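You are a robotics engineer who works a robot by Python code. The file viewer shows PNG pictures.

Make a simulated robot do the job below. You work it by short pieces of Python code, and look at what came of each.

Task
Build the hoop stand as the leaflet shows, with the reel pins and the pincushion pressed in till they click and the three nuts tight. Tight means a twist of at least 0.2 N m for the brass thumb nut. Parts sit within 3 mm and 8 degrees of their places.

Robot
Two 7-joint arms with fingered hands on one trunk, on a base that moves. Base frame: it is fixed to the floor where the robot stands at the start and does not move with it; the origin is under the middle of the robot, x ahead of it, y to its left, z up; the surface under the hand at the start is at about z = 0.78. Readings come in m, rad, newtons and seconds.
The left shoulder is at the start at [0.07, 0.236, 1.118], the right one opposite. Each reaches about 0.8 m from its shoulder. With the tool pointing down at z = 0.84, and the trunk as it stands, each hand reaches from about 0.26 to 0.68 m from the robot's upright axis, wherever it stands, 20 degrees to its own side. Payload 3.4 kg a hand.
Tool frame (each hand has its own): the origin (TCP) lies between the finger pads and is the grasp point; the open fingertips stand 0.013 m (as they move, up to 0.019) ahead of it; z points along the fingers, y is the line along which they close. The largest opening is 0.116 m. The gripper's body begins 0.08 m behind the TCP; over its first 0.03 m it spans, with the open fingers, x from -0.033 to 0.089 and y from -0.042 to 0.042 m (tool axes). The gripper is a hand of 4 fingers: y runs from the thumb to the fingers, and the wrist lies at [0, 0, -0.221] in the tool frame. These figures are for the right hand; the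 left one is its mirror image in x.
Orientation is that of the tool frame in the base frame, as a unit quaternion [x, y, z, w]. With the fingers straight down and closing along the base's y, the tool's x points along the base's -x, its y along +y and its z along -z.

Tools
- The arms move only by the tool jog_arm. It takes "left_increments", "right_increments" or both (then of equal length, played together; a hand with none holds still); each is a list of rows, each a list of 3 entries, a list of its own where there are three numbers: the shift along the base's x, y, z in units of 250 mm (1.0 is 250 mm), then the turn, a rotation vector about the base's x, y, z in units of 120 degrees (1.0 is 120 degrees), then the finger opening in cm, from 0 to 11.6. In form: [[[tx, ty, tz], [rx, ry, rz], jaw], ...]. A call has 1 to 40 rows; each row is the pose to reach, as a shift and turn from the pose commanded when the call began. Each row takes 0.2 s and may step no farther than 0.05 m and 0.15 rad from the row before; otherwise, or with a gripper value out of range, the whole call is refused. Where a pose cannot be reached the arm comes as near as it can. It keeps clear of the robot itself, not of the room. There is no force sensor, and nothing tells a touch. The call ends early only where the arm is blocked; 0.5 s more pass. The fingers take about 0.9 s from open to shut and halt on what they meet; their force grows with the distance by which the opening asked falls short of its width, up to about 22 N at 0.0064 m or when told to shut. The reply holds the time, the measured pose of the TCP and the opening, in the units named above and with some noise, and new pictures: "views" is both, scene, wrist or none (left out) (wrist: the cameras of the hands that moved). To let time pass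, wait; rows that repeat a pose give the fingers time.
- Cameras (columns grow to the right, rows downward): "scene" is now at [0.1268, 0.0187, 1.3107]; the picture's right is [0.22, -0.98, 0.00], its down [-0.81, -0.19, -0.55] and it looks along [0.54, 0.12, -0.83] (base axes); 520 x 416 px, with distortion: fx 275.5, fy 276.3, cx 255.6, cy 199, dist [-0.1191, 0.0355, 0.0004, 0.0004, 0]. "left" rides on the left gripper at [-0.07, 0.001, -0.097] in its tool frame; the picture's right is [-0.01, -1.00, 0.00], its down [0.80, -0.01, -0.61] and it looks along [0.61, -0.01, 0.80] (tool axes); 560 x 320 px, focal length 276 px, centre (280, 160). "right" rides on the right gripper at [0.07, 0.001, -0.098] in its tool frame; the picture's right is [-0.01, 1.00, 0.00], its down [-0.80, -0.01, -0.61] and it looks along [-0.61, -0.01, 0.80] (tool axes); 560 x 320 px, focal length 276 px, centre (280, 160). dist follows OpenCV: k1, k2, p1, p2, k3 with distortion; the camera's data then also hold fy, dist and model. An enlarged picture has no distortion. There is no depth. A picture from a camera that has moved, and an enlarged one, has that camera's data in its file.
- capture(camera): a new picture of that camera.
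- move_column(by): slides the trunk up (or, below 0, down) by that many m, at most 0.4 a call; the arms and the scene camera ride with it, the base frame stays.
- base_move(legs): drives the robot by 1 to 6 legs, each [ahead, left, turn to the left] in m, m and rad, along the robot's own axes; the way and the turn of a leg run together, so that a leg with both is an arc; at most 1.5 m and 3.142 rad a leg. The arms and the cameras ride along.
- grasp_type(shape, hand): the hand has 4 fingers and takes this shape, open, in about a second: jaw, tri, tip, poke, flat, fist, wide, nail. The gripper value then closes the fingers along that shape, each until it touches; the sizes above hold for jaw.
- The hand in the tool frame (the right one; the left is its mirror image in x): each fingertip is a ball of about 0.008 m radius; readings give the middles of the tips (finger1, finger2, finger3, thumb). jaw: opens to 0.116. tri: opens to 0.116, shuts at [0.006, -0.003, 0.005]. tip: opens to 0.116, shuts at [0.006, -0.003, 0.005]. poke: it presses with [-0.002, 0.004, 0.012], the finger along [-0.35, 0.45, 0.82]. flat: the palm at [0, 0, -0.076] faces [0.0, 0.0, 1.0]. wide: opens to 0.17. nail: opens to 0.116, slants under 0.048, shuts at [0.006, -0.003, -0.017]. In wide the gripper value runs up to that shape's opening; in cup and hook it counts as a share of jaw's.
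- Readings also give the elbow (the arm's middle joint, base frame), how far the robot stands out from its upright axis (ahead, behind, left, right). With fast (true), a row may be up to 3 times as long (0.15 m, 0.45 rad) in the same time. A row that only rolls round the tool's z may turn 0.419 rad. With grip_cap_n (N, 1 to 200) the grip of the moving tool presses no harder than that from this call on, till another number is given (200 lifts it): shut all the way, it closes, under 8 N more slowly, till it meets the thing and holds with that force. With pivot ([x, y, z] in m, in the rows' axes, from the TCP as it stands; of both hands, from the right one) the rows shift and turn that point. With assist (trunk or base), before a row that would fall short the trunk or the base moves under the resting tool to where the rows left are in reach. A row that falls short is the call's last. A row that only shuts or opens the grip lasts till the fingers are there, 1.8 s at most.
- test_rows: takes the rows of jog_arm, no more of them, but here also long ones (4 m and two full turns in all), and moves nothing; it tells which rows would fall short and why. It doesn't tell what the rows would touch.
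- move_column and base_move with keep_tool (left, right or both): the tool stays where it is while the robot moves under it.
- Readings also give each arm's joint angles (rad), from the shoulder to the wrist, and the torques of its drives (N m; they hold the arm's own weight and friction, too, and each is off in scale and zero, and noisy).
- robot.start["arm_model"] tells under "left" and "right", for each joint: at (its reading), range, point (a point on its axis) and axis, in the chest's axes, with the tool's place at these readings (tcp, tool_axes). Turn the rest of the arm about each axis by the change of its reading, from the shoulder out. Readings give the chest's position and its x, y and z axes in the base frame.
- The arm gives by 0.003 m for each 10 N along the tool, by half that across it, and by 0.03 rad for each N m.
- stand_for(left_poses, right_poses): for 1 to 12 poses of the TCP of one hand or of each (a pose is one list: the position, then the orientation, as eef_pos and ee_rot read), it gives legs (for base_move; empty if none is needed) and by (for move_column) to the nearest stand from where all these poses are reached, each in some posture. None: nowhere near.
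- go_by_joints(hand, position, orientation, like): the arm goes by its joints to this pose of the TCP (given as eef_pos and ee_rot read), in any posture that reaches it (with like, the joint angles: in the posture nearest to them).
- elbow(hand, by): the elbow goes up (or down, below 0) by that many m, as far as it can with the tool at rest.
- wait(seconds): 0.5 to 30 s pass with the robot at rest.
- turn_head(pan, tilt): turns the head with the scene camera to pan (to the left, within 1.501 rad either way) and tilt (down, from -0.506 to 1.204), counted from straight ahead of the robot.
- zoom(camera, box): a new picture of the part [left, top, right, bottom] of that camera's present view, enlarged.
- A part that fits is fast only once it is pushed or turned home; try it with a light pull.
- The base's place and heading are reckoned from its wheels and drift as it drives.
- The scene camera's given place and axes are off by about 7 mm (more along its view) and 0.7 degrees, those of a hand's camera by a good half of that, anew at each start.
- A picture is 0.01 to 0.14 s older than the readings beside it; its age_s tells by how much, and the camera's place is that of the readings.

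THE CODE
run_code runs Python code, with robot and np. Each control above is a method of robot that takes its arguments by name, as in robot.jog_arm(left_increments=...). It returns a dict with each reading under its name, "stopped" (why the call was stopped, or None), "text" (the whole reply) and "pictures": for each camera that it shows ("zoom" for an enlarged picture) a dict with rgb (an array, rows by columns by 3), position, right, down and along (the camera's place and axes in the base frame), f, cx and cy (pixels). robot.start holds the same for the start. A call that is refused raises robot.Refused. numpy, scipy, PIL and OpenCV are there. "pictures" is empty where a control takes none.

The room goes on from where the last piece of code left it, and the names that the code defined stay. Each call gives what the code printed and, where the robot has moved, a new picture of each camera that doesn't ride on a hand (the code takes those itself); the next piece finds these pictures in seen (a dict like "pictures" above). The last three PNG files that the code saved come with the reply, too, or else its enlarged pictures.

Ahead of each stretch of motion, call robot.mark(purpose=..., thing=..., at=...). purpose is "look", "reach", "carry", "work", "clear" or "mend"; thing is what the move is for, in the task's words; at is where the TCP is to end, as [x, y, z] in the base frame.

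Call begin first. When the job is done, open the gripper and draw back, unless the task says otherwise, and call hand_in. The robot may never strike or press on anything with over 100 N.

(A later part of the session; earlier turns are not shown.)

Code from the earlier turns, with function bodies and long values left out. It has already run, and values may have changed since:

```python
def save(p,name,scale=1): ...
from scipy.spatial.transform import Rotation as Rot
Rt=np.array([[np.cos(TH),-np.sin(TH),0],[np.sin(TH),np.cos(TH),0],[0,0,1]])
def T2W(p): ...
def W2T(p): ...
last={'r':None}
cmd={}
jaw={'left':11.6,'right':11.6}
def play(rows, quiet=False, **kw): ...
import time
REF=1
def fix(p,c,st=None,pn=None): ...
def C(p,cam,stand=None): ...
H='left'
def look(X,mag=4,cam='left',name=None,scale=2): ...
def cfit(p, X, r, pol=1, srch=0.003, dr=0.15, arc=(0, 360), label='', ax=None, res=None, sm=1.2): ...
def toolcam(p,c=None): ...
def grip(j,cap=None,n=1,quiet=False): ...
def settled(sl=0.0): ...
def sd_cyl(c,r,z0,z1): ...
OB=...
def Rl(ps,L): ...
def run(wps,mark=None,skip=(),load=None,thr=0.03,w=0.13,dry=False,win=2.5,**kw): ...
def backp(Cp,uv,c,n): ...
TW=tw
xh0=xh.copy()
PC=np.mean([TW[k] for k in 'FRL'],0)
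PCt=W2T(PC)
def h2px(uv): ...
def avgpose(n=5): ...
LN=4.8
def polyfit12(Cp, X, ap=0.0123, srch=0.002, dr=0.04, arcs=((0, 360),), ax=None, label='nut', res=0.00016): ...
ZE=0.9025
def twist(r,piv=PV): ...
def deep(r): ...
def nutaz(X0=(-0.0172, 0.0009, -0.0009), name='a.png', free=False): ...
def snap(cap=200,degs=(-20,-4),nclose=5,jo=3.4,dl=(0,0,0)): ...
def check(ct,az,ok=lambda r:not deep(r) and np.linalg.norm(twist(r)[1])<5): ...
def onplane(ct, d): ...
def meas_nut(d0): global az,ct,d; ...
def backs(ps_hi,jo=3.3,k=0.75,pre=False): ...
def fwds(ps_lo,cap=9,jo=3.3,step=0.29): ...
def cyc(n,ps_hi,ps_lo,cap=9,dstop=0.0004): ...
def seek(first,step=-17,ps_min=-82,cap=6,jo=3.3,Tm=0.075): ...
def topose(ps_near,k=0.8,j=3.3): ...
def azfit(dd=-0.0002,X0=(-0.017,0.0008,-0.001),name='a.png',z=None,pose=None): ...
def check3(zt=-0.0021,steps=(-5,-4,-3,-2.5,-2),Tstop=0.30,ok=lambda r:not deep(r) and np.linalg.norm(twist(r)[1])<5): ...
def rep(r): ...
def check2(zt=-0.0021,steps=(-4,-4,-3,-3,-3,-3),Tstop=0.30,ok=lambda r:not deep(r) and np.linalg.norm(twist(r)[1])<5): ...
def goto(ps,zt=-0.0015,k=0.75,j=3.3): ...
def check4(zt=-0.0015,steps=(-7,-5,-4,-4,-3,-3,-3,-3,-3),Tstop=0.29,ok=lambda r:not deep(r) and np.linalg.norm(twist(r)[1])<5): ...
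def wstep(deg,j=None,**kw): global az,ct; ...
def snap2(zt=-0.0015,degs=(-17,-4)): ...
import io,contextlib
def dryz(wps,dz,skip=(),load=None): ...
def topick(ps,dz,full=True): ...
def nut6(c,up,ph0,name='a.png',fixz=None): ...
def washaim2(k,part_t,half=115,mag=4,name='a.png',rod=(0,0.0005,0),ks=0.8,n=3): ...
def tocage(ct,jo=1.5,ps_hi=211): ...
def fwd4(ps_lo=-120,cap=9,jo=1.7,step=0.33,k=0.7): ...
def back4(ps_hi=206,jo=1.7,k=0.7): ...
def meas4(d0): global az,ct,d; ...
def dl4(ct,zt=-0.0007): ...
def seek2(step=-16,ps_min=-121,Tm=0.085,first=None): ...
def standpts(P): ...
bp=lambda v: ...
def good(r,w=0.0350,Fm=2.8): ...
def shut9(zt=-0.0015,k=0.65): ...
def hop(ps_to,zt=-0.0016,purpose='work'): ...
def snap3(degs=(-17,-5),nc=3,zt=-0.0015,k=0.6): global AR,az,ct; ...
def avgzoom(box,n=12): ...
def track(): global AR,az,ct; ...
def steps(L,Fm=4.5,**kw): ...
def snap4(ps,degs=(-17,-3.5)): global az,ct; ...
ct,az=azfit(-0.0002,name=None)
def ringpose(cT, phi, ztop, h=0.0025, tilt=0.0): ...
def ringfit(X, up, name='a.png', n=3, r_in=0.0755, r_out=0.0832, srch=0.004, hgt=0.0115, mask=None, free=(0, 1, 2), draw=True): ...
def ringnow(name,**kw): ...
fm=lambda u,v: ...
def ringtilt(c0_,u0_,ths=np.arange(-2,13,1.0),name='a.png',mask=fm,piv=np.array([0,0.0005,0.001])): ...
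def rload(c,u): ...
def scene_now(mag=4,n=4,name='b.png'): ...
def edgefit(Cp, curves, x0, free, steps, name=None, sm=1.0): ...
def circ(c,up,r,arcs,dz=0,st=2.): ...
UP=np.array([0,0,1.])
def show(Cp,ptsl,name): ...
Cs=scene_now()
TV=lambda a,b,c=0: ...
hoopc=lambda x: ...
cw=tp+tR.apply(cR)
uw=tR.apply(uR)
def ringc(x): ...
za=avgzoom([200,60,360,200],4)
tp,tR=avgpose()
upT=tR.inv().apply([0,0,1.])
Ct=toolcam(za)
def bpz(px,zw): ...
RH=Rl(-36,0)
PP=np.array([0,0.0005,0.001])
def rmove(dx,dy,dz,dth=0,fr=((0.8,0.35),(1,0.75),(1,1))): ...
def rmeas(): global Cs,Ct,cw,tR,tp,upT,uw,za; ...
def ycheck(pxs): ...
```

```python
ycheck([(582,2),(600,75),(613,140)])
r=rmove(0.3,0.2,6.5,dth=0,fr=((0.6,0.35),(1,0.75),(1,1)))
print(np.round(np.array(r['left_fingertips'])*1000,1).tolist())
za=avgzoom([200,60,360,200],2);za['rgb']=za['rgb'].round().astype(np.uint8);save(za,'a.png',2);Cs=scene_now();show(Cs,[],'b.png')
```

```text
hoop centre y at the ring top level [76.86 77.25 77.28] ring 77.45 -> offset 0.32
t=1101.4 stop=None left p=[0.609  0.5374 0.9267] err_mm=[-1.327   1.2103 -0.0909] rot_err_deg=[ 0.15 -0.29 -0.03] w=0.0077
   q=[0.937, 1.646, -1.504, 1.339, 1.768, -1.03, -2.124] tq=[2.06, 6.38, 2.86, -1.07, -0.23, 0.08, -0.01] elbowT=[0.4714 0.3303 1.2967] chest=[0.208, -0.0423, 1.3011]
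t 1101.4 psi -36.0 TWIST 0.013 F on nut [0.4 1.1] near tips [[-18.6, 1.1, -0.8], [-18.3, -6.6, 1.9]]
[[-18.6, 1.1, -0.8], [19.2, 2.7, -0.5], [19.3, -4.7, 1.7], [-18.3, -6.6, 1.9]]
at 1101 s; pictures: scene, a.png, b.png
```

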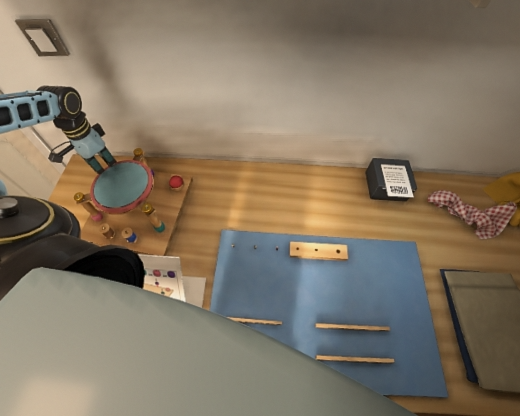

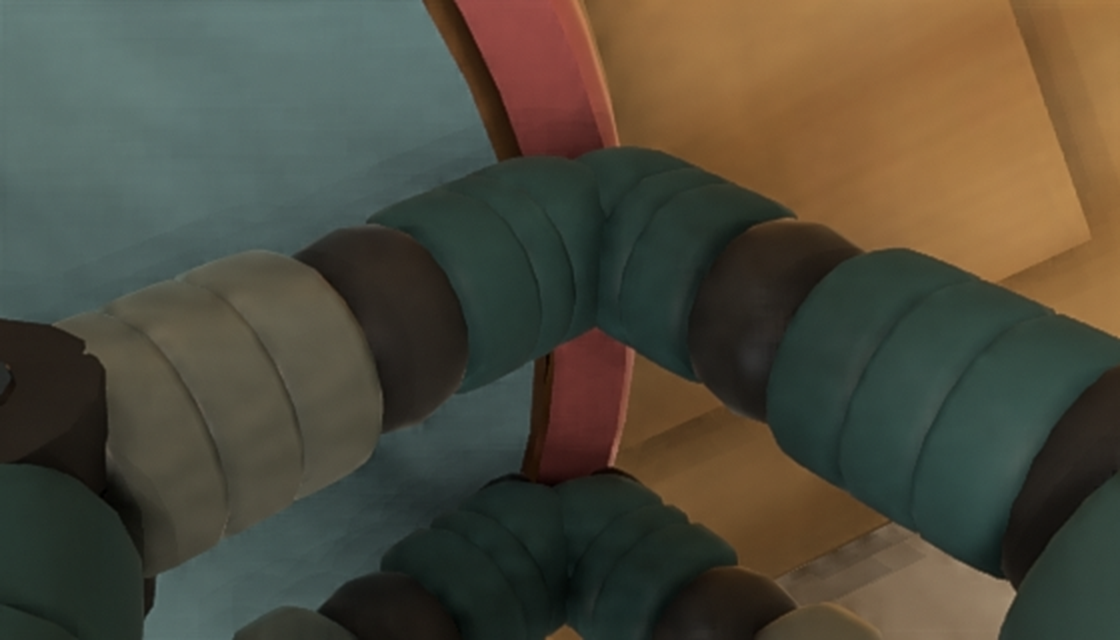

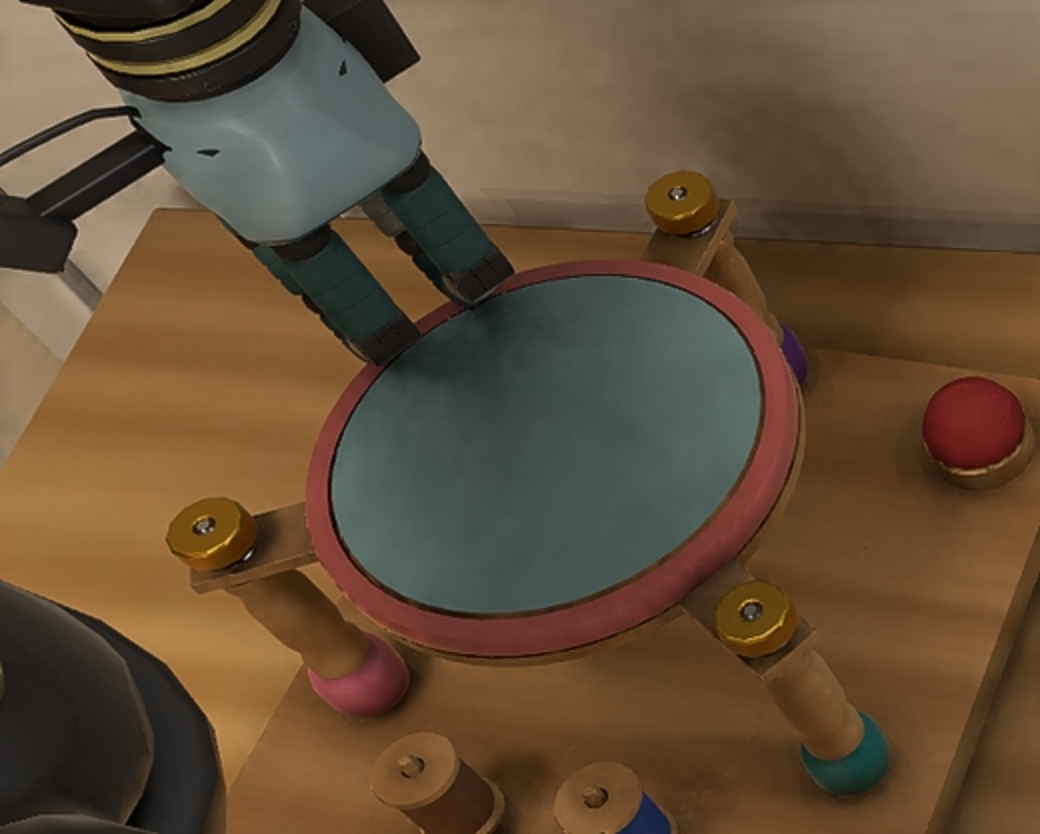

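```python
p0,R0=cmd[H];OB['nutR']=sd_cyl(W2T(TW['R'])[:2],0.013,0.9085,0.9187)
ge=T2W(np.array([0.735,0.385,1.03]))
wps=[dict(p=p0+[0,0,0.018],j=0.5,v=0.012),dict(p=p0+[0,0,0.05],j=4,v=0.025),dict(p=ge,R=Rl(-36,0),j=8,v=0.03)]
rows,qe=run(wps,mark=('clear','red ring',ge),skip=('hoop','flange'),thr=0.04,win=2,grip_cap_n=200)
Cs=scene_now();cw=np.r_[PC[:2]+TV(1,1.2)[:2],0.914];uw=UP.copy()
def ringc2(x):
    u_=Rot.from_rotvec(np.radians(TV(x[3],x[4])*1e3)).apply(uw);c=cw+TV(*x[:3])
    return [circ(c,u_,0.0832,((-30,140),))+(1,),circ(c,u_,0.0755,((0,360),))+(1,),circ(c,u_,0.0832,((160,300),),0.0115)+(0.7,)]
xr,pr1=edgefit(Cs,ringc2,np.zeros(5),range(5),(2,2,2,1,1));show(Cs,[],'b.png')
z=look(PC-[0,0,0.05],2.6,'scene','a.png');save(robot.capture(camera='left')['pictures']['left'],'c.png',2)
```

```text
8 rows; 
   ik err 0.0 joint margin 0.69 end q [ 1.04  1.78 -1.35  1.3   1.76 -1.32 -2.25] elbow [0.442  0.3406 1.3229]
t=1103.6 stop=None left p=[0.5922 0.5817 1.0279] err_mm=[-0.1526  0.6936 -2.1   ] rot_err_deg=[-0.26 -0.19  0.09] w=0.0813
   q=[1.129, 1.798, -1.419, 1.33, 1.742, -1.318, -2.246] tq=[2.48, 6.37, 5.43, -0.61, -0.1, 0.09, -0.02] elbowT=[0.4374 0.346  1.3187] chest=[0.2067, -0.0396, 1.3014]
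[(np.float64(1.193), [2.0, 3.82, -2.84, -0.6, 0.21]), (np.float64(1.17), [-1.53, -0.8, 3.34, -1.11, 0.94])]
at 1104 s; pictures: scene, b.png, a.png, c.png
```

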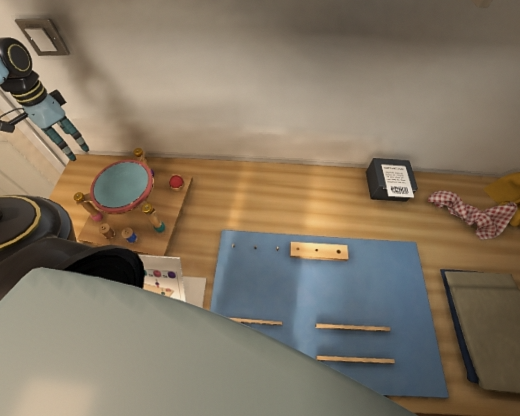

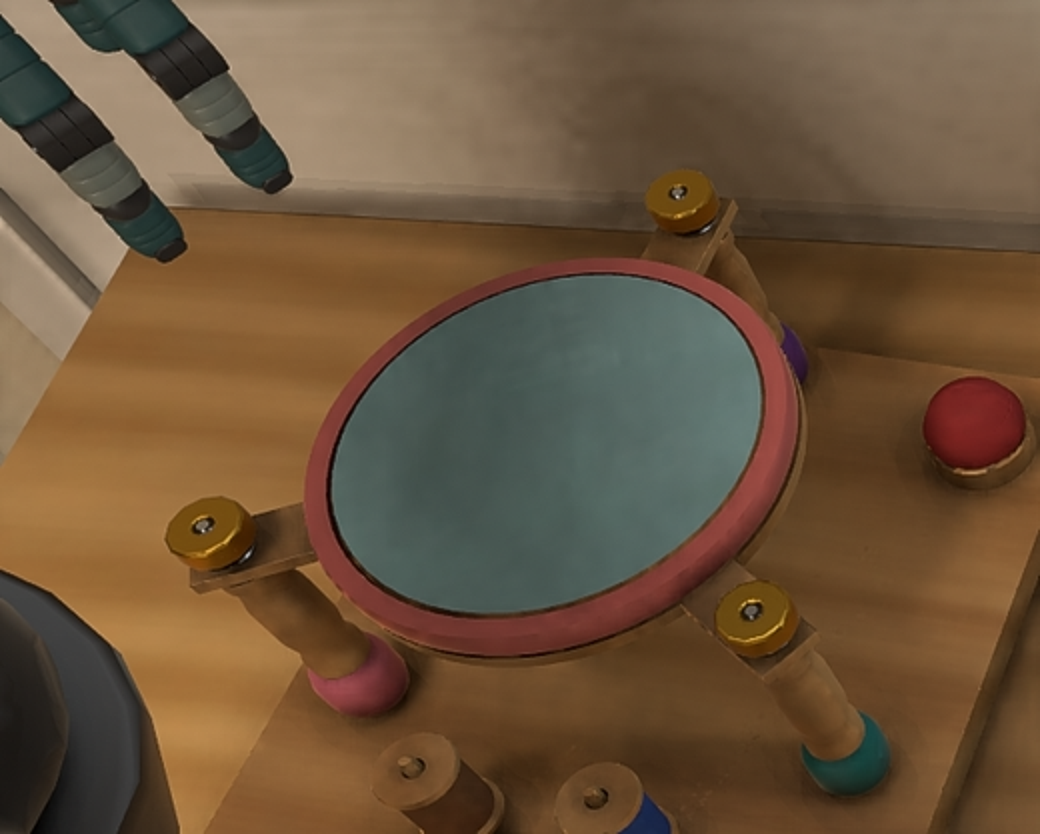

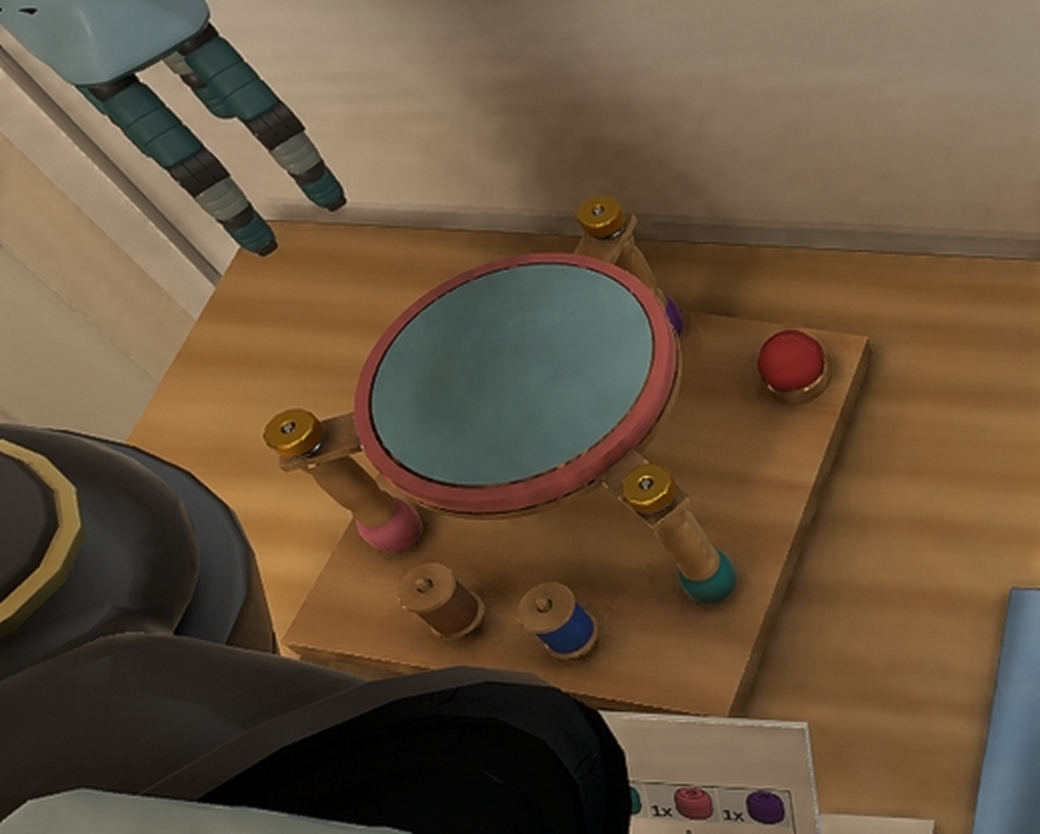

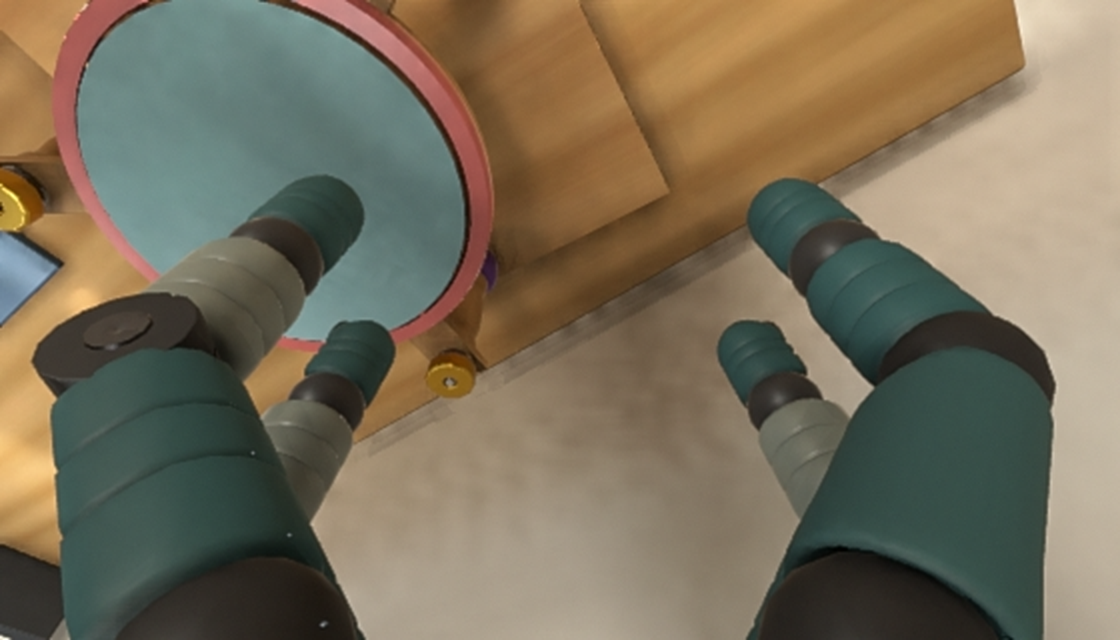

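```python
import glob,os
print([f for f in sorted(glob.glob('*.png')) if 'zoom' not in f and not f[0].isdigit()][:60])
XF=TW['F']+TV(1,1.2);z=look(XF,6,'left','a.png');Cz=C(z,'left',REF)
h,r1,s1=cfit(Cz,XF,0.0114,0,srch=0.005,dr=0.04,label='top');c12,ap,ph_,sc=polyfit12(Cz,h-[0,0,0.0013],0.01255,srch=0.0012,dr=0.03);print('nut F flat az',round(ph_,1),'(was 18.8; the stand has since turned -2.7)',round(ap*1000,2),round(sc,2))
z=look(PC+TV(-90,0,-110),5,'scene','b.png');z=look(PC+TV(70,-140,-100),6,'scene','c.png')
```

```text
['a.png', 'b.png', 'c.png', 'p.png', 's.png', 'tmp.png']
nut F flat az 28.7 (was 18.8; the stand has since turned -2.7) 12.09 0.81
at 1104 s; pictures: a.png, b.png, c.png
```

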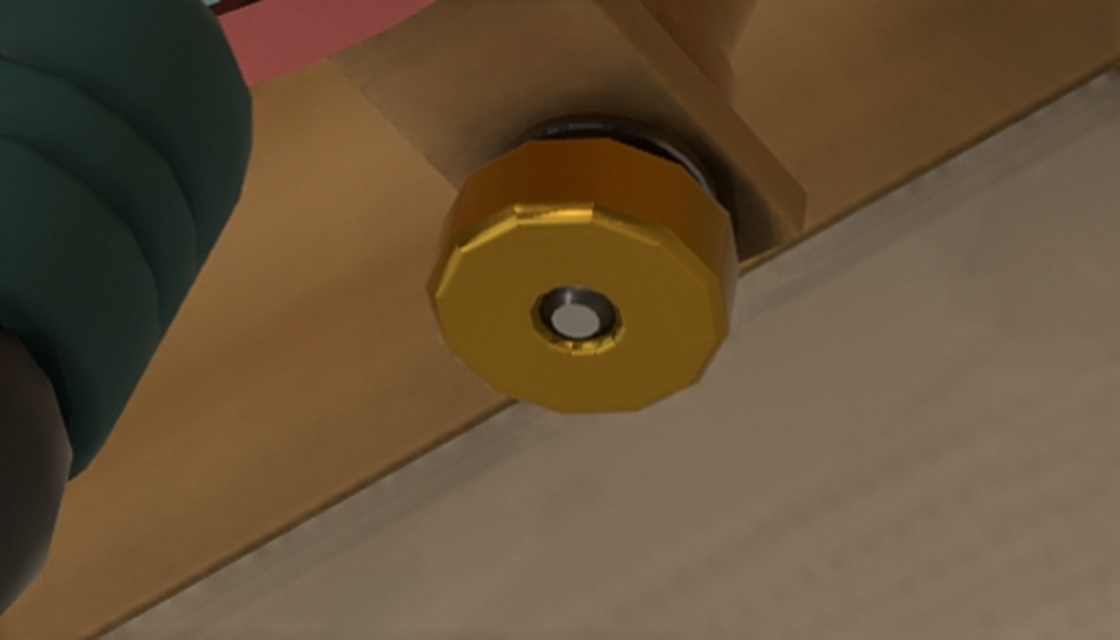

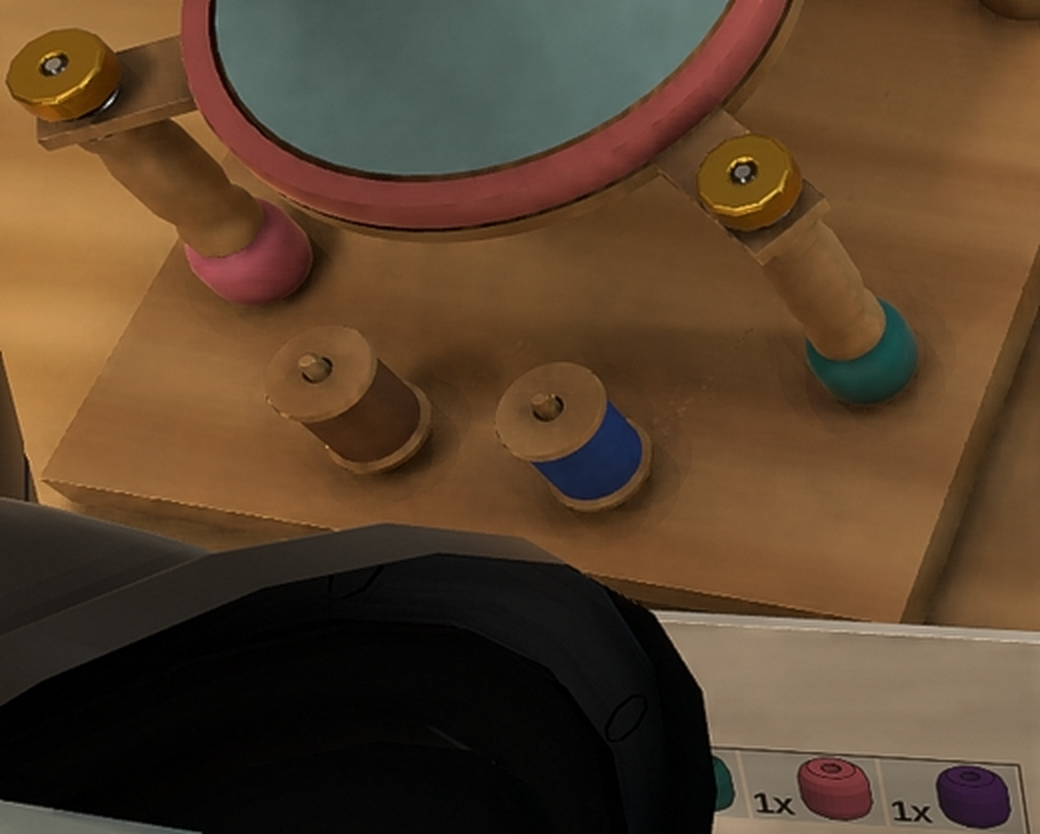

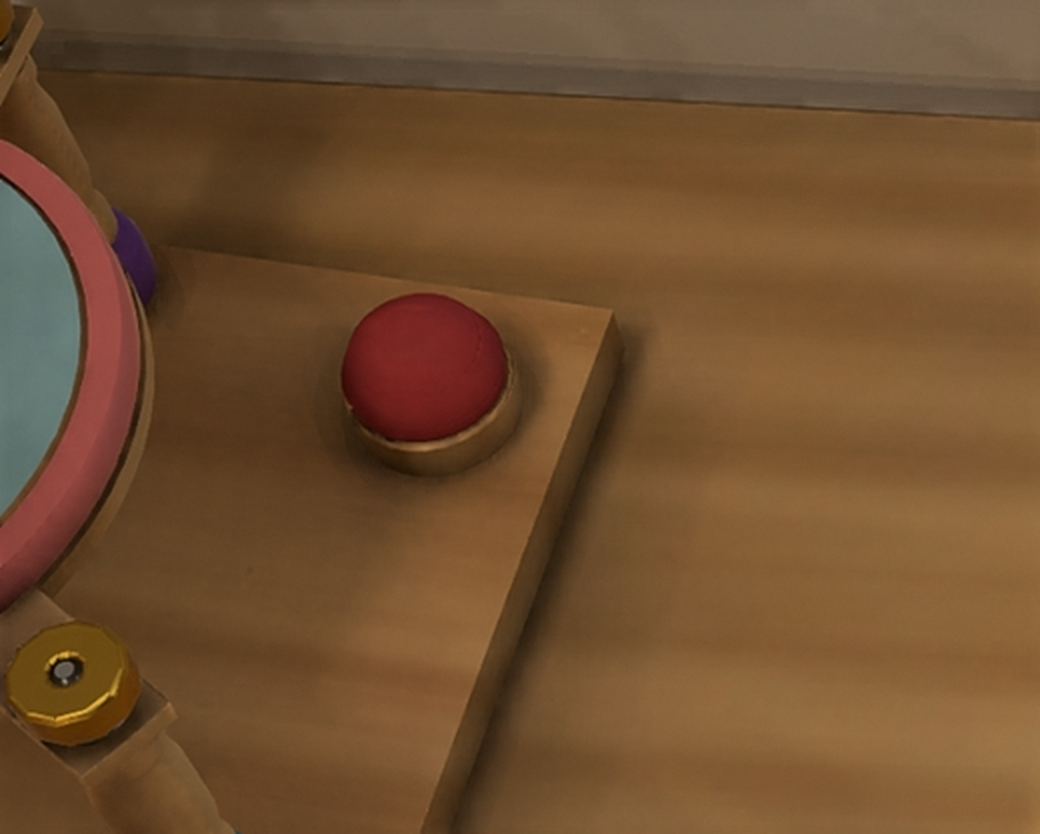

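```python
def nutphase(X,cam,name,mag=6,n=5,srch=3):
    L=[look(X-[0,0,0.003],mag,cam) for i in range(n)];z=dict(L[-1])
    L=[l for l in L if abs(l['cx']-z['cx'])<1e-6 and abs(l['cy']-z['cy'])<1e-6];z['rgb']=np.mean([l['rgb'] for l in L],0).round().astype(np.uint8)
    Cz=C(z,cam,REF);Cz=fix(Cz,np.zeros(6),None,xh0[12:18]) if cam=='scene' else Cz
    v=(Cz['position']-X)@Rt;vz=np.degrees(np.arctan2(v[1],v[0]));e1=TV(1000,0);e2=TV(0,1000);los=(X-Cz['position'])/np.linalg.norm(X-Cz['position'])
    def cur(x):
        c=X+TV(x[0],x[1])+los*x[3]*1e-3;ph=np.radians(x[2]);out=[]
        for ap,dz,a0,a1,w in ((0.01255,0.0013,-100,100,1),(0.0113,0,0,360,0.8),(0.01255,0.0093,-65,65,1.2),(0.0033,0.0005,0,360,0.5)):
            a=np.radians(vz+np.arange(a0,a1,2.5));nn=np.round((a-ph)/(np.pi/6))*np.pi/6+ph;rr=ap/np.cos(a-nn)
            out.append((c-UP*dz+rr[:,None]*(np.cos(a)[:,None]*e1+np.sin(a)[:,None]*e2),-np.sin(nn)[:,None]*e1+np.cos(nn)[:,None]*e2,w))
        return out
    x,pts=edgefit(Cz,cur,[0,0,15,0],(0,1,2),(srch,srch,15),sm=1.2);x,pts=edgefit(Cz,cur,x,(0,1,2,3),(0.4,0.4,15,3),sm=0.9);show(Cz,[(pts,'lime')],name);print('  flat az',round(x[2]%30,1));return x
x=nutphase(XF,'left','a.png')
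x=nutphase(TW['L'],'scene','b.png',srch=1.5);x=nutphase(TW['R'],'scene','c.png',srch=1.5);x=nutphase(TW['F'],'scene','tmp.png',srch=1.5);os.remove('tmp.png')
print(len(glob.glob('*zoom*')),os.getcwd())
```

```text
[(np.float64(0.942), [1.1, 1.06, 26.89, 0.0]), (np.float64(0.942), [1.1, 1.06, 26.89, 0.0])]
[(np.float64(1.007), [1.08, 1.07, 26.68, -0.0]), (np.float64(1.007), [1.07, 1.07, 26.68, -0.0])]
  flat az 26.7
[(np.float64(1.043), [-0.04, 0.64, 14.05, 0.0]), (np.float64(1.043), [-0.04, 0.64, 14.04, 0.0])]
[(np.float64(1.173), [0.04, 0.58, 12.37, -2.16]), (np.float64(1.173), [0.04, 0.58, 12.37, -2.17])]
  flat az 12.4
[(np.float64(0.96), [0.02, 0.51, -7.69, 0.0]), (np.float64(0.96), [0.02, 0.51, 22.31, 0.0])]
[(np.float64(1.064), [-0.03, 0.44, -7.69, -1.81]), (np.float64(1.064), [-0.03, 0.44, -7.69, -1.77])]
  flat az 22.3
[(np.float64(0.954), [0.57, 0.65, 27.08, 0.0]), (np.float64(0.954), [0.57, 0.65, 27.09, 0.0])]
[(np.float64(1.058), [0.57, 0.69, 26.63, -1.57]), (np.float64(1.058), [0.57, 0.69, 26.64, -1.59])]
  flat az 26.6
0 /workdir/runs/start0
at 1104 s; pictures: a.png, b.png, c.png
```

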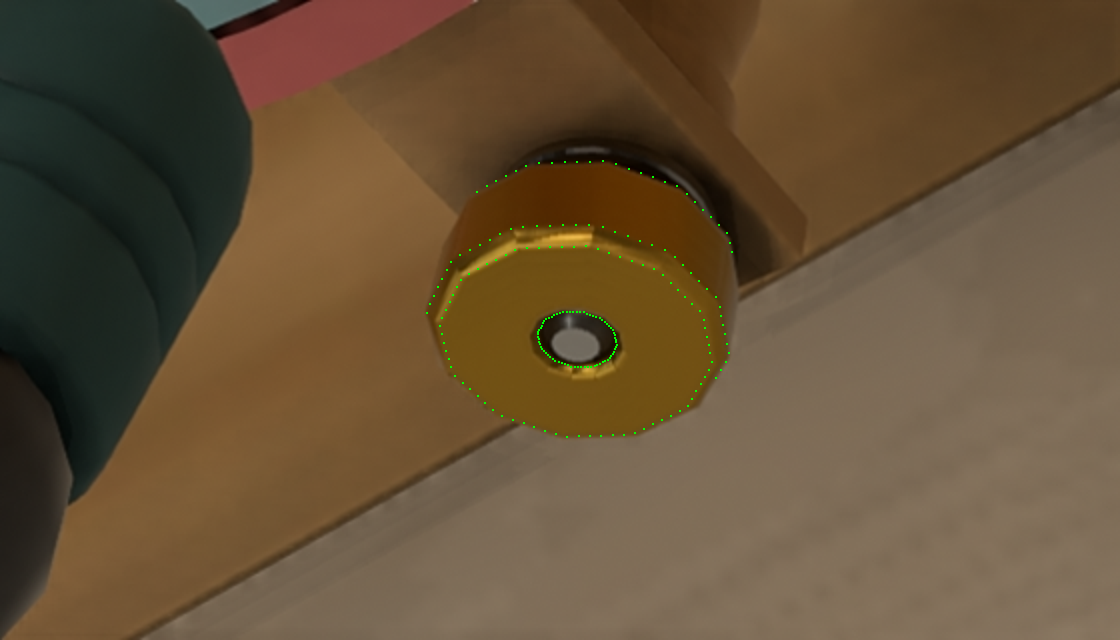

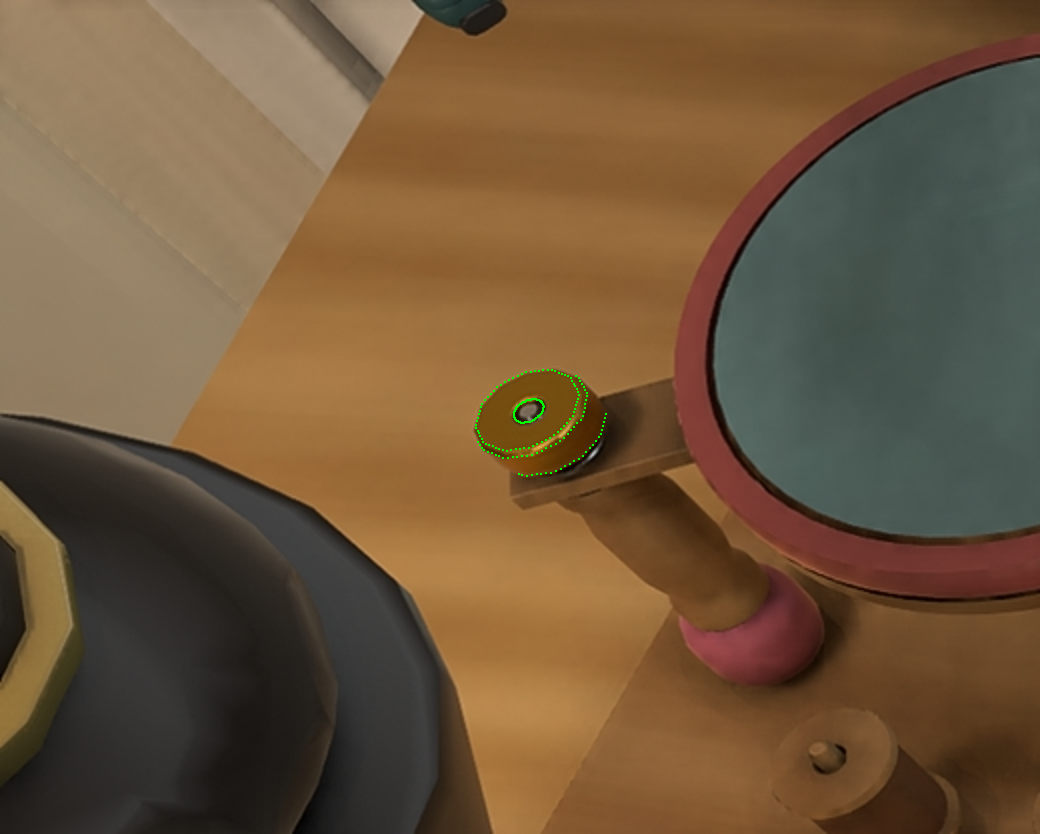

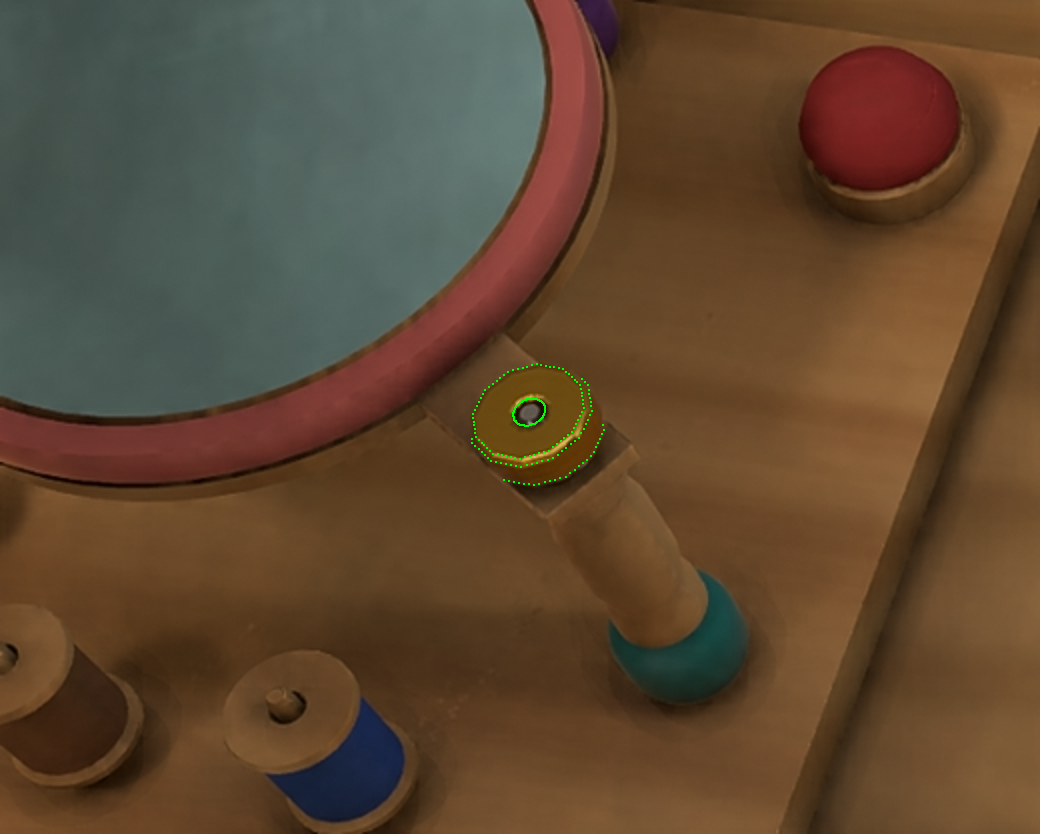

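```python
def phases():
    out=[]
    with contextlib.redirect_stdout(io.StringIO()):
        for X,cam,s in ((XF,'left',2),(XF,'left',2),(TW['F'],'scene',1.2),(TW['L'],'scene',1.2),(TW['L'],'scene',1.2),(TW['R'],'scene',1.2),(TW['R'],'scene',1.2)):
            out.append(round(float(nutphase(X,cam,'tmp.png',srch=s,n=4)[2]%30),1))
    os.remove('tmp.png');return out
print('F F F L L R R',phases())
r=robot.wait(seconds=30);last['r']=r;print(r['time_s'],phases())
```

```text
F F F L L R R [26.8, 26.8, 26.7, 12.4, 12.4, 22.3, 22.3]
1133.6 [26.6, 26.6, 26.6, 13.4, 13.4, 22.3, 22.3]
at 1134 s; pictures: scene, 3499_zoom.png, 3501_zoom.png, 3503_zoom.png
```

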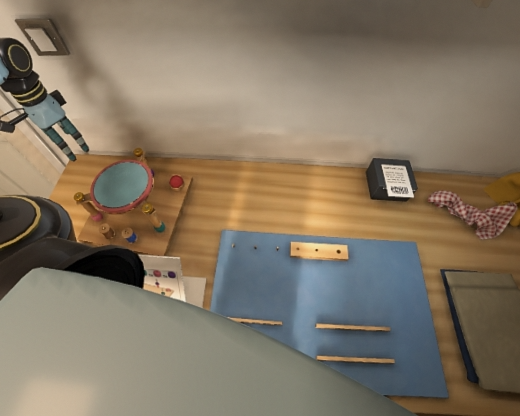

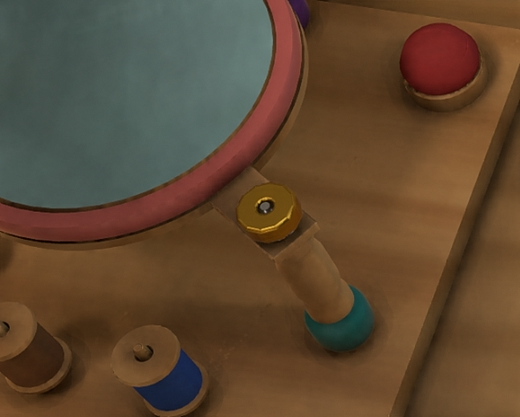

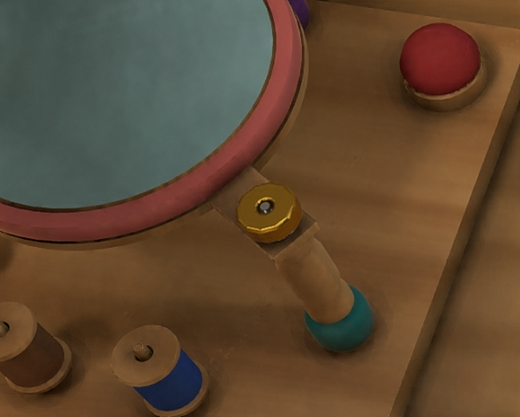

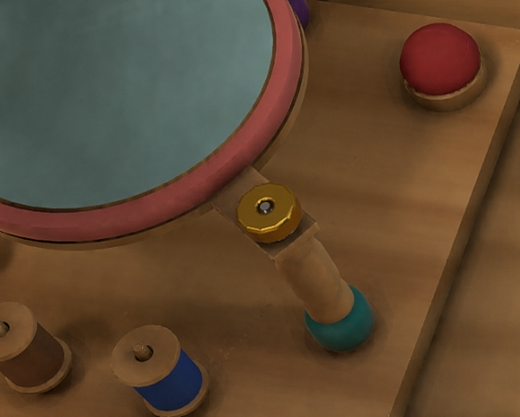

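```python
OB['ring']=sd_cyl(PCt[:2],0.0835,ZE,0.9145)
def hovernut(k,ps,h=0.022,via=None):
    tp,tR=avgpose();p0,R0=cmd[H];Rn=Rl(ps,LN);g=p0+(TW[k]+TV(1.2,1.2)-tp)-Rn.apply([-0.017,0.0008,-0.0012])
    wps=(via or [])+[dict(p=g+[0,0,h+0.02],R=Rn,j=3.6,v=0.035),dict(p=g+[0,0,h],v=0.015)]
    return run(wps,mark=('mend','brass thumb nut',g),thr=0.03)
def hoverfit(h=0.022,name='a.png'):
    global ct,az
    s=settled();tp,tR=avgpose(3);k=min('FRL',key=lambda k:np.linalg.norm(TW[k]-tp));X0=tR.inv().apply(TW[k]+TV(1.2,1.2)-tp)
    z=look(TW[k]+TV(1.2,1.2,-3),3.5,'left');ct,az=azfit(-0.0002,X0,name,z=z,pose=(tp,tR))
rows,qe=hovernut('F',-4.5);hoverfit()
```

```text
9 rows; nutF 13mm(f-1-1,8), rodF 17mm(f-1-1,8), wall 21mm(plug,7), wF 28mm(f-1-1,8), earF 29mm(f-1-1,8)
   ik err 0.0 joint margin 0.68 end q [ 1.08  1.39 -1.44  1.18  1.61 -1.13 -1.43] elbow [0.5218 0.2955 1.2688]
t=1135.8 stop=None left p=[0.7148 0.4889 0.9408] err_mm=[ 0.5748  0.6255 -3.112 ] rot_err_deg=[ 0.3  -0.13  0.01] w=0.036
   q=[1.045, 1.403, -1.407, 1.203, 1.6, -1.124, -1.422] tq=[6.83, 6.35, 5.11, -0.14, -0.01, 0.11, 0.01] elbowT=[0.5207 0.2979 1.2676] chest=[0.2072, -0.0399, 1.3014]
nut top in tool [-19.    0.2  21.2] flat az 26.4 hand -4.7 lag 1.1 score 2.62 range off -1.1
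at 1136 s; pictures: scene, a.png
```

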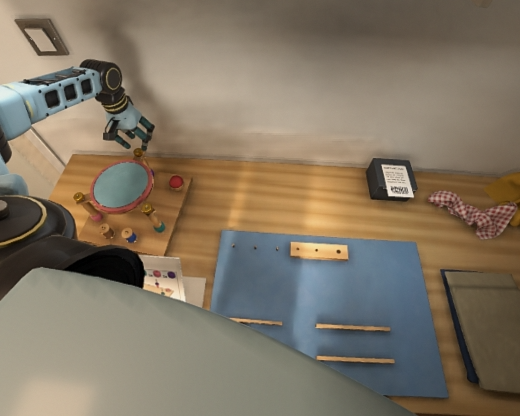

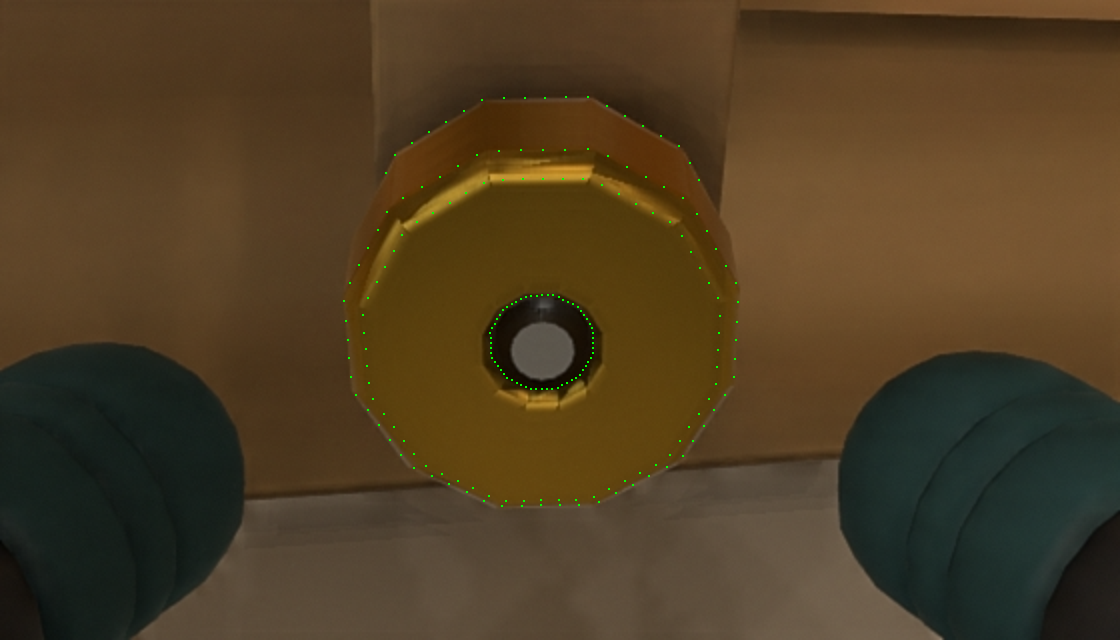

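```python
def godown(xt=-0.0173,zt=-0.0013):
    global ct,az
    p0,R0=cmd[H];dl=R0.apply(ct-[xt,0.0008,zt]);rows=[(p0+dl*[a,a,b],R0,j) for a,b,j in ((0.7,0.3,3.6),(1,0.65,3.5),(1,0.9,3.4),(1,1,3.4))]
    r=play({H:rows},quiet=True);time.sleep(0.5);ct,az=azfit(-0.0002,name=None)
def shut9(zt=-0.0013,k=0.65,xt=-0.0173):
    p0,R0=cmd[H];e=R0.apply(ct-[xt,0.0008,zt]);mv=np.linalg.norm(e*[1,1,0.6])>0.0008;p1=p0+e*k*mv
    robot.mark(purpose='work',thing='brass thumb nut',at=[float(x) for x in p1])
    r=play({H:[(p1,R0,jaw[H])]*2*int(mv)+[(p1,R0,0)]*5},grip_cap_n=9,quiet=True);rep(r);return r
def twisttest(L=(-4,-2.5,-2.5,-2,-2,-2),Tstop=0.30):
    r=shut9();track();Ts=[0]
    if good(r):
        r=play({H:[(cmd[H][0],cmd[H][1],0)]*1},grip_cap_n=200,quiet=True);rep(r)
        for dg in L:
            if not good(r,0.0325,3.5) or Ts[-1]<-Tstop or Ts[-1]>min(Ts)+0.03: break
            r=steps((dg,),Fm=4,grip_cap_n=200);Ts.append(twist(r)[0])
    r=grip(3.4,cap=9,quiet=True);rep(r);time.sleep(0.2);track();return min(Ts)
godown();AR=0.0;T=twisttest()
```

```text
nut top in tool [-16.9   0.2  -1.1] flat az 26.4 hand -4.8 lag 1.1 score 3.21 range off -1.0
t 1138.9 psi -4.5 TWIST -0.049 F on nut [ 0.6 -0.5] near tips [[-18.9, 18.3, 4.5], [-18.9, -19.1, 3.5]]
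nut top in tool [-17.    0.6  -1.1] flat az 26.1 hand -4.8 lag 0.9 score 3.12 range off -0.9
      A -0.3
t 1139.5 psi -4.5 TWIST -0.011 F on nut [ 0.6 -0.6] near tips [[-19.2, 16.6, 4.3], [-18.9, -17.4, 4.7]]
t 1140.4 psi -8.3 TWIST -0.155 F on nut [ 0.2 -0.2] near tips [[-19.2, 16.6, 4.3], [-18.9, -17.4, 4.7]]
      idle [ 4.9 -7.3]
nut top in tool [-18.1   0.9  -3.2] flat az 26.2 hand -8.4 lag 4.6 score 3.06 range off 0.8
      A -0.2
t 1140.9 psi -10.7 TWIST -0.215 F on nut [ 0.6 -0.3] near tips [[-19.2, 16.6, 4.3], [-18.9, -17.4, 4.7]]
      idle [ 4.9 -7.3]
nut top in tool [-17.6   0.9  -2. ] flat az 25.8 hand -10.7 lag 6.5 score 3.12 range off -0.4
      A -0.6
t 1141.4 psi -13.1 TWIST -0.265 F on nut [-1.1  0.1] near tips [[-19.2, 16.6, 4.3], [-18.9, -17.4, 4.7]]
      idle [ 4.9 -7.3]
nut top in tool [-17.5   0.9  -2. ] flat az 25.4 hand -13.0 lag 8.5 score 3.09 range off -0.4
      A -0.9
t 1142.0 psi -15.2 TWIST -0.3 F on nut [-1.5  1. ] near tips [[-19.2, 16.6, 4.3], [-18.9, -17.4, 4.7]]
      idle [ 4.9 -7.3]
nut top in tool [-16.8   0.9  -1. ] flat az 24.8 hand -15.1 lag 9.9 score 3.07 range off -1.4
      A -1.6
t 1142.7 psi -17.0 TWIST -0.037 F on nut [3.9 0.1] near tips [[-19.2, 18.4, 4.1], [-18.9, -17.4, 4.7]]
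      idle [ 4.9 -7.3]
nut top in tool [-15.    0.8  -1. ] flat az 25.7 hand -17.1 lag 12.8 score 3.17 range off -1.2
      A -0.6
t 1144.0 psi -17.5 TWIST -0.018 F on nut [0.3 0. ] near tips [[-18.4, 25.0, 5.4], [-19.0, -25.5, 5.0]]
nut top in tool [-15.9   0.8  -0.6] flat az 26.1 hand -17.4 lag 13.5 score 3.23 range off -1.6
      A -0.3
at 1144 s; pictures: scene, a.png
```

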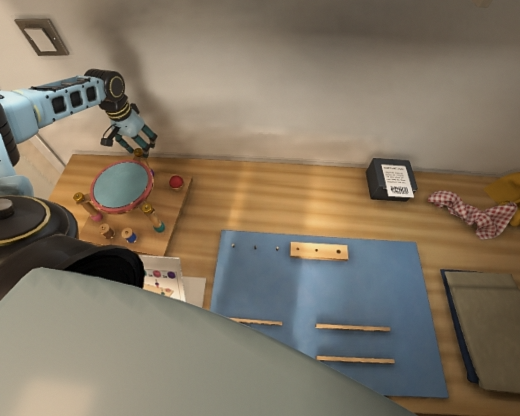

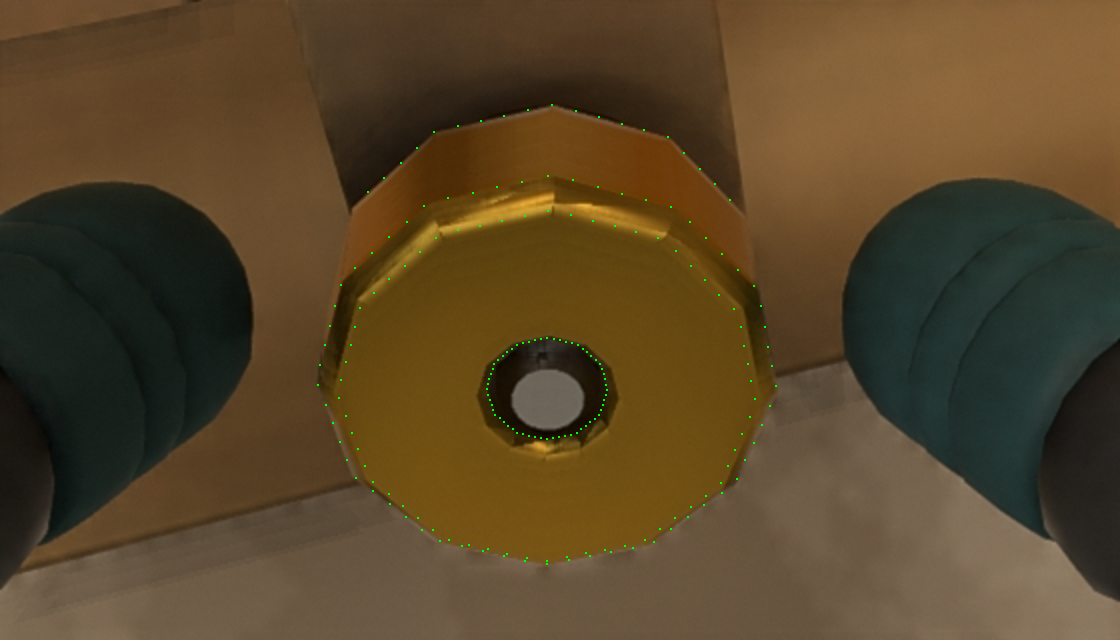

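```python
p0,R0=cmd[H]
rows,qe=None,None
tp,tR=avgpose();Rn=Rl(102,LN);g=p0+(TW['L']+TV(1.0,1.0)-tp)-Rn.apply([-0.017,0.0008,-0.0012])
wps=[dict(p=p0+[0,0,0.03],v=0.018),dict(p=(p0+g)/2+[0,0,0.05],R=Rl(45,LN),j=3.6,v=0.035),dict(p=g+[0,0,0.04],R=Rn,v=0.035),dict(p=g+[0,0,0.022],v=0.015)]
rows,qe=run(wps,mark=('mend','brass thumb nut',g),thr=0.03,skip=('nutF','rodF','wF'),win=2);hoverfit()
```

```text
21 rows; earF 12mm(f-1-1,0), nutL 13mm(f-11,20), spF 15mm(f-1-1,0), rodL 18mm(f-11,20), ring 22mm(f-11,0), wall 23mm(plug,0), flange 26mm(f-11,0), wL 28mm(f-11,20), earL 28mm(f-11,20)
   ik err 0.0 joint margin 0.58 end q [ 0.92  1.96 -1.63  1.62  1.73 -0.92  0.27] elbow [0.4029 0.351  1.3464]
t=1148.7 stop=None left p=[0.4988 0.5676 0.941 ] err_mm=[-0.8496  2.6921 -1.9529] rot_err_deg=[0.34 0.19 0.06] w=0.0354
   q=[0.998, 1.963, -1.688, 1.625, 1.688, -0.942, 0.283] tq=[0.22, 6.54, 4.36, -1.13, -0.11, 0.04, 0.01] elbowT=[0.3985 0.3522 1.3376] chest=[0.2075, -0.0414, 1.2996]
nut top in tool [-18.    2.6  20.4] flat az 11.6 hand 101.9 lag -0.3 score 3.16 range off -0.2
at 1149 s; pictures: scene, a.png
```

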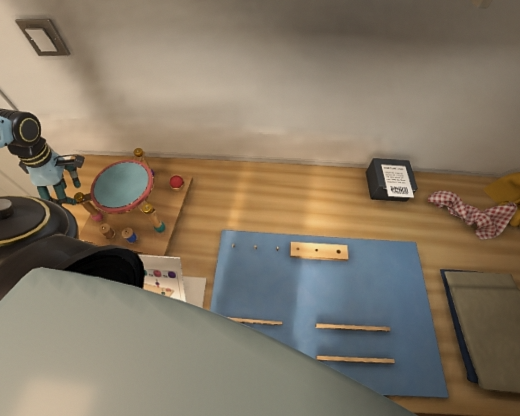

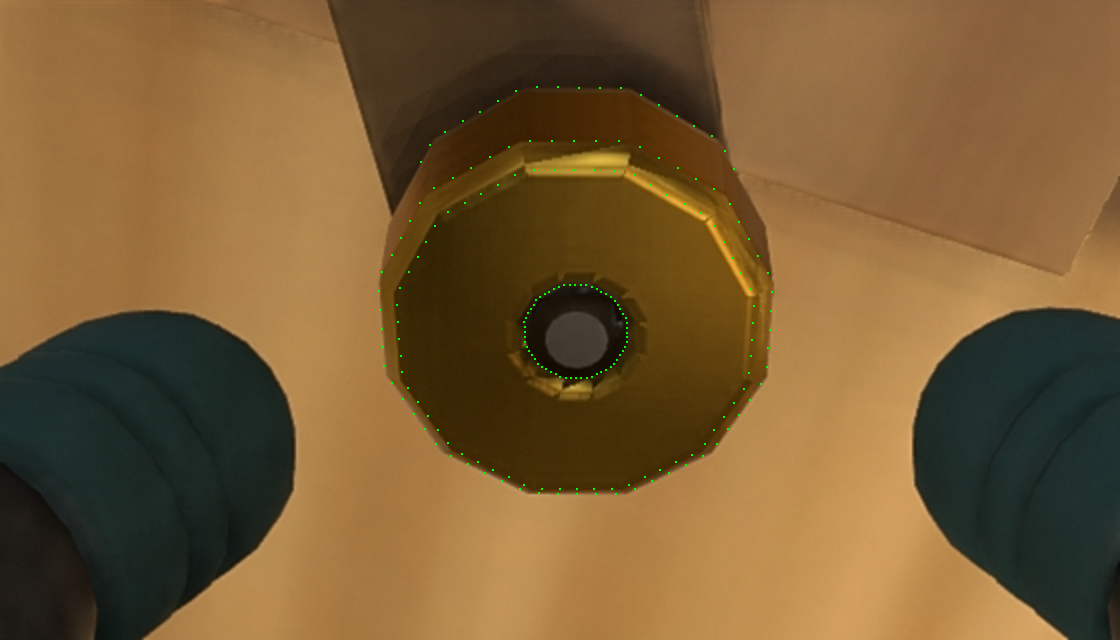

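```python
godown();AR=0.0;T=twisttest(L=(-5,-2.5,-2.5,-2,-2),Tstop=0.26)
```

```text
nut top in tool [-15.9  -0.9  -0.2] flat az 11.9 hand 101.9 lag 0.0 score 3.37 range off -0.8
t 1152.3 psi 102.1 TWIST -0.02 F on nut [-0.  -0.1] near tips [[-19.1, 18.2, 4.7], [-18.7, -17.3, 4.7]]
nut top in tool [-17.2   0.8  -1.3] flat az 12.1 hand 102.0 lag 0.1 score 3.23 range off -0.9
      A 0.2
t 1152.8 psi 102.1 TWIST 0.03 F on nut [0.9 0.8] near tips [[-19.1, 18.2, 4.7], [-19.0, -17.0, 3.9]]
t 1153.4 psi 97.3 TWIST -0.105 F on nut [0.2 0.1] near tips [[-19.1, 18.2, 4.7], [-19.0, -17.0, 3.9]]
      idle [ 4.6 -5.3]
nut top in tool [-17.5   1.1  -2. ] flat az 11.6 hand 97.2 lag 4.3 score 3.17 range off -0.3
      A -0.4
t 1154.0 psi 95.0 TWIST -0.169 F on nut [-0.6 -0.2] near tips [[-19.1, 18.2, 4.7], [-19.0, -17.0, 3.9]]
      idle [ 4.6 -5.3]
nut top in tool [-17.5   1.3  -1.8] flat az 11.6 hand 95.0 lag 6.5 score 3.16 range off -0.7
      A -0.4
t 1154.5 psi 92.3 TWIST -0.223 F on nut [0.6 0.3] near tips [[-19.1, 18.2, 4.7], [-19.7, -16.7, 3.9]]
      idle [ 4.6 -5.3]
nut top in tool [-17.7   1.2  -1.8] flat az 11.4 hand 92.4 lag 9.0 score 3.04 range off -0.6
      A -0.6
t 1155.1 psi 90.4 TWIST -0.253 F on nut [-0.4 -0.3] near tips [[-19.1, 18.2, 4.7], [-19.7, -16.7, 3.9]]
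      idle [ 4.6 -5.3]
nut top in tool [-18.1   1.3  -2.5] flat az 11.0 hand 90.2 lag 10.8 score 3.0 range off 0.2
      A -0.9
t 1155.9 psi 88.5 TWIST -0.262 F on nut [-1. -0.] near tips [[-19.1, 18.2, 4.7], [-19.7, -16.7, 3.9]]
      idle [ 4.6 -5.3]
nut top in tool [-17.5   1.4  -1. ] flat az 11.1 hand 88.2 lag 12.9 score 3.02 range off -1.5
      A -0.8
t 1157.2 psi 87.9 TWIST -0.029 F on nut [-0.   0.2] near tips [[-19.0, 25.4, 4.8], [-19.5, -24.3, 5.3]]
nut top in tool [-17.7   2.   -1.5] flat az 11.6 hand 87.9 lag 13.7 score 3.29 range off -0.6
      A -0.4
at 1157 s; pictures: scene, a.png
```

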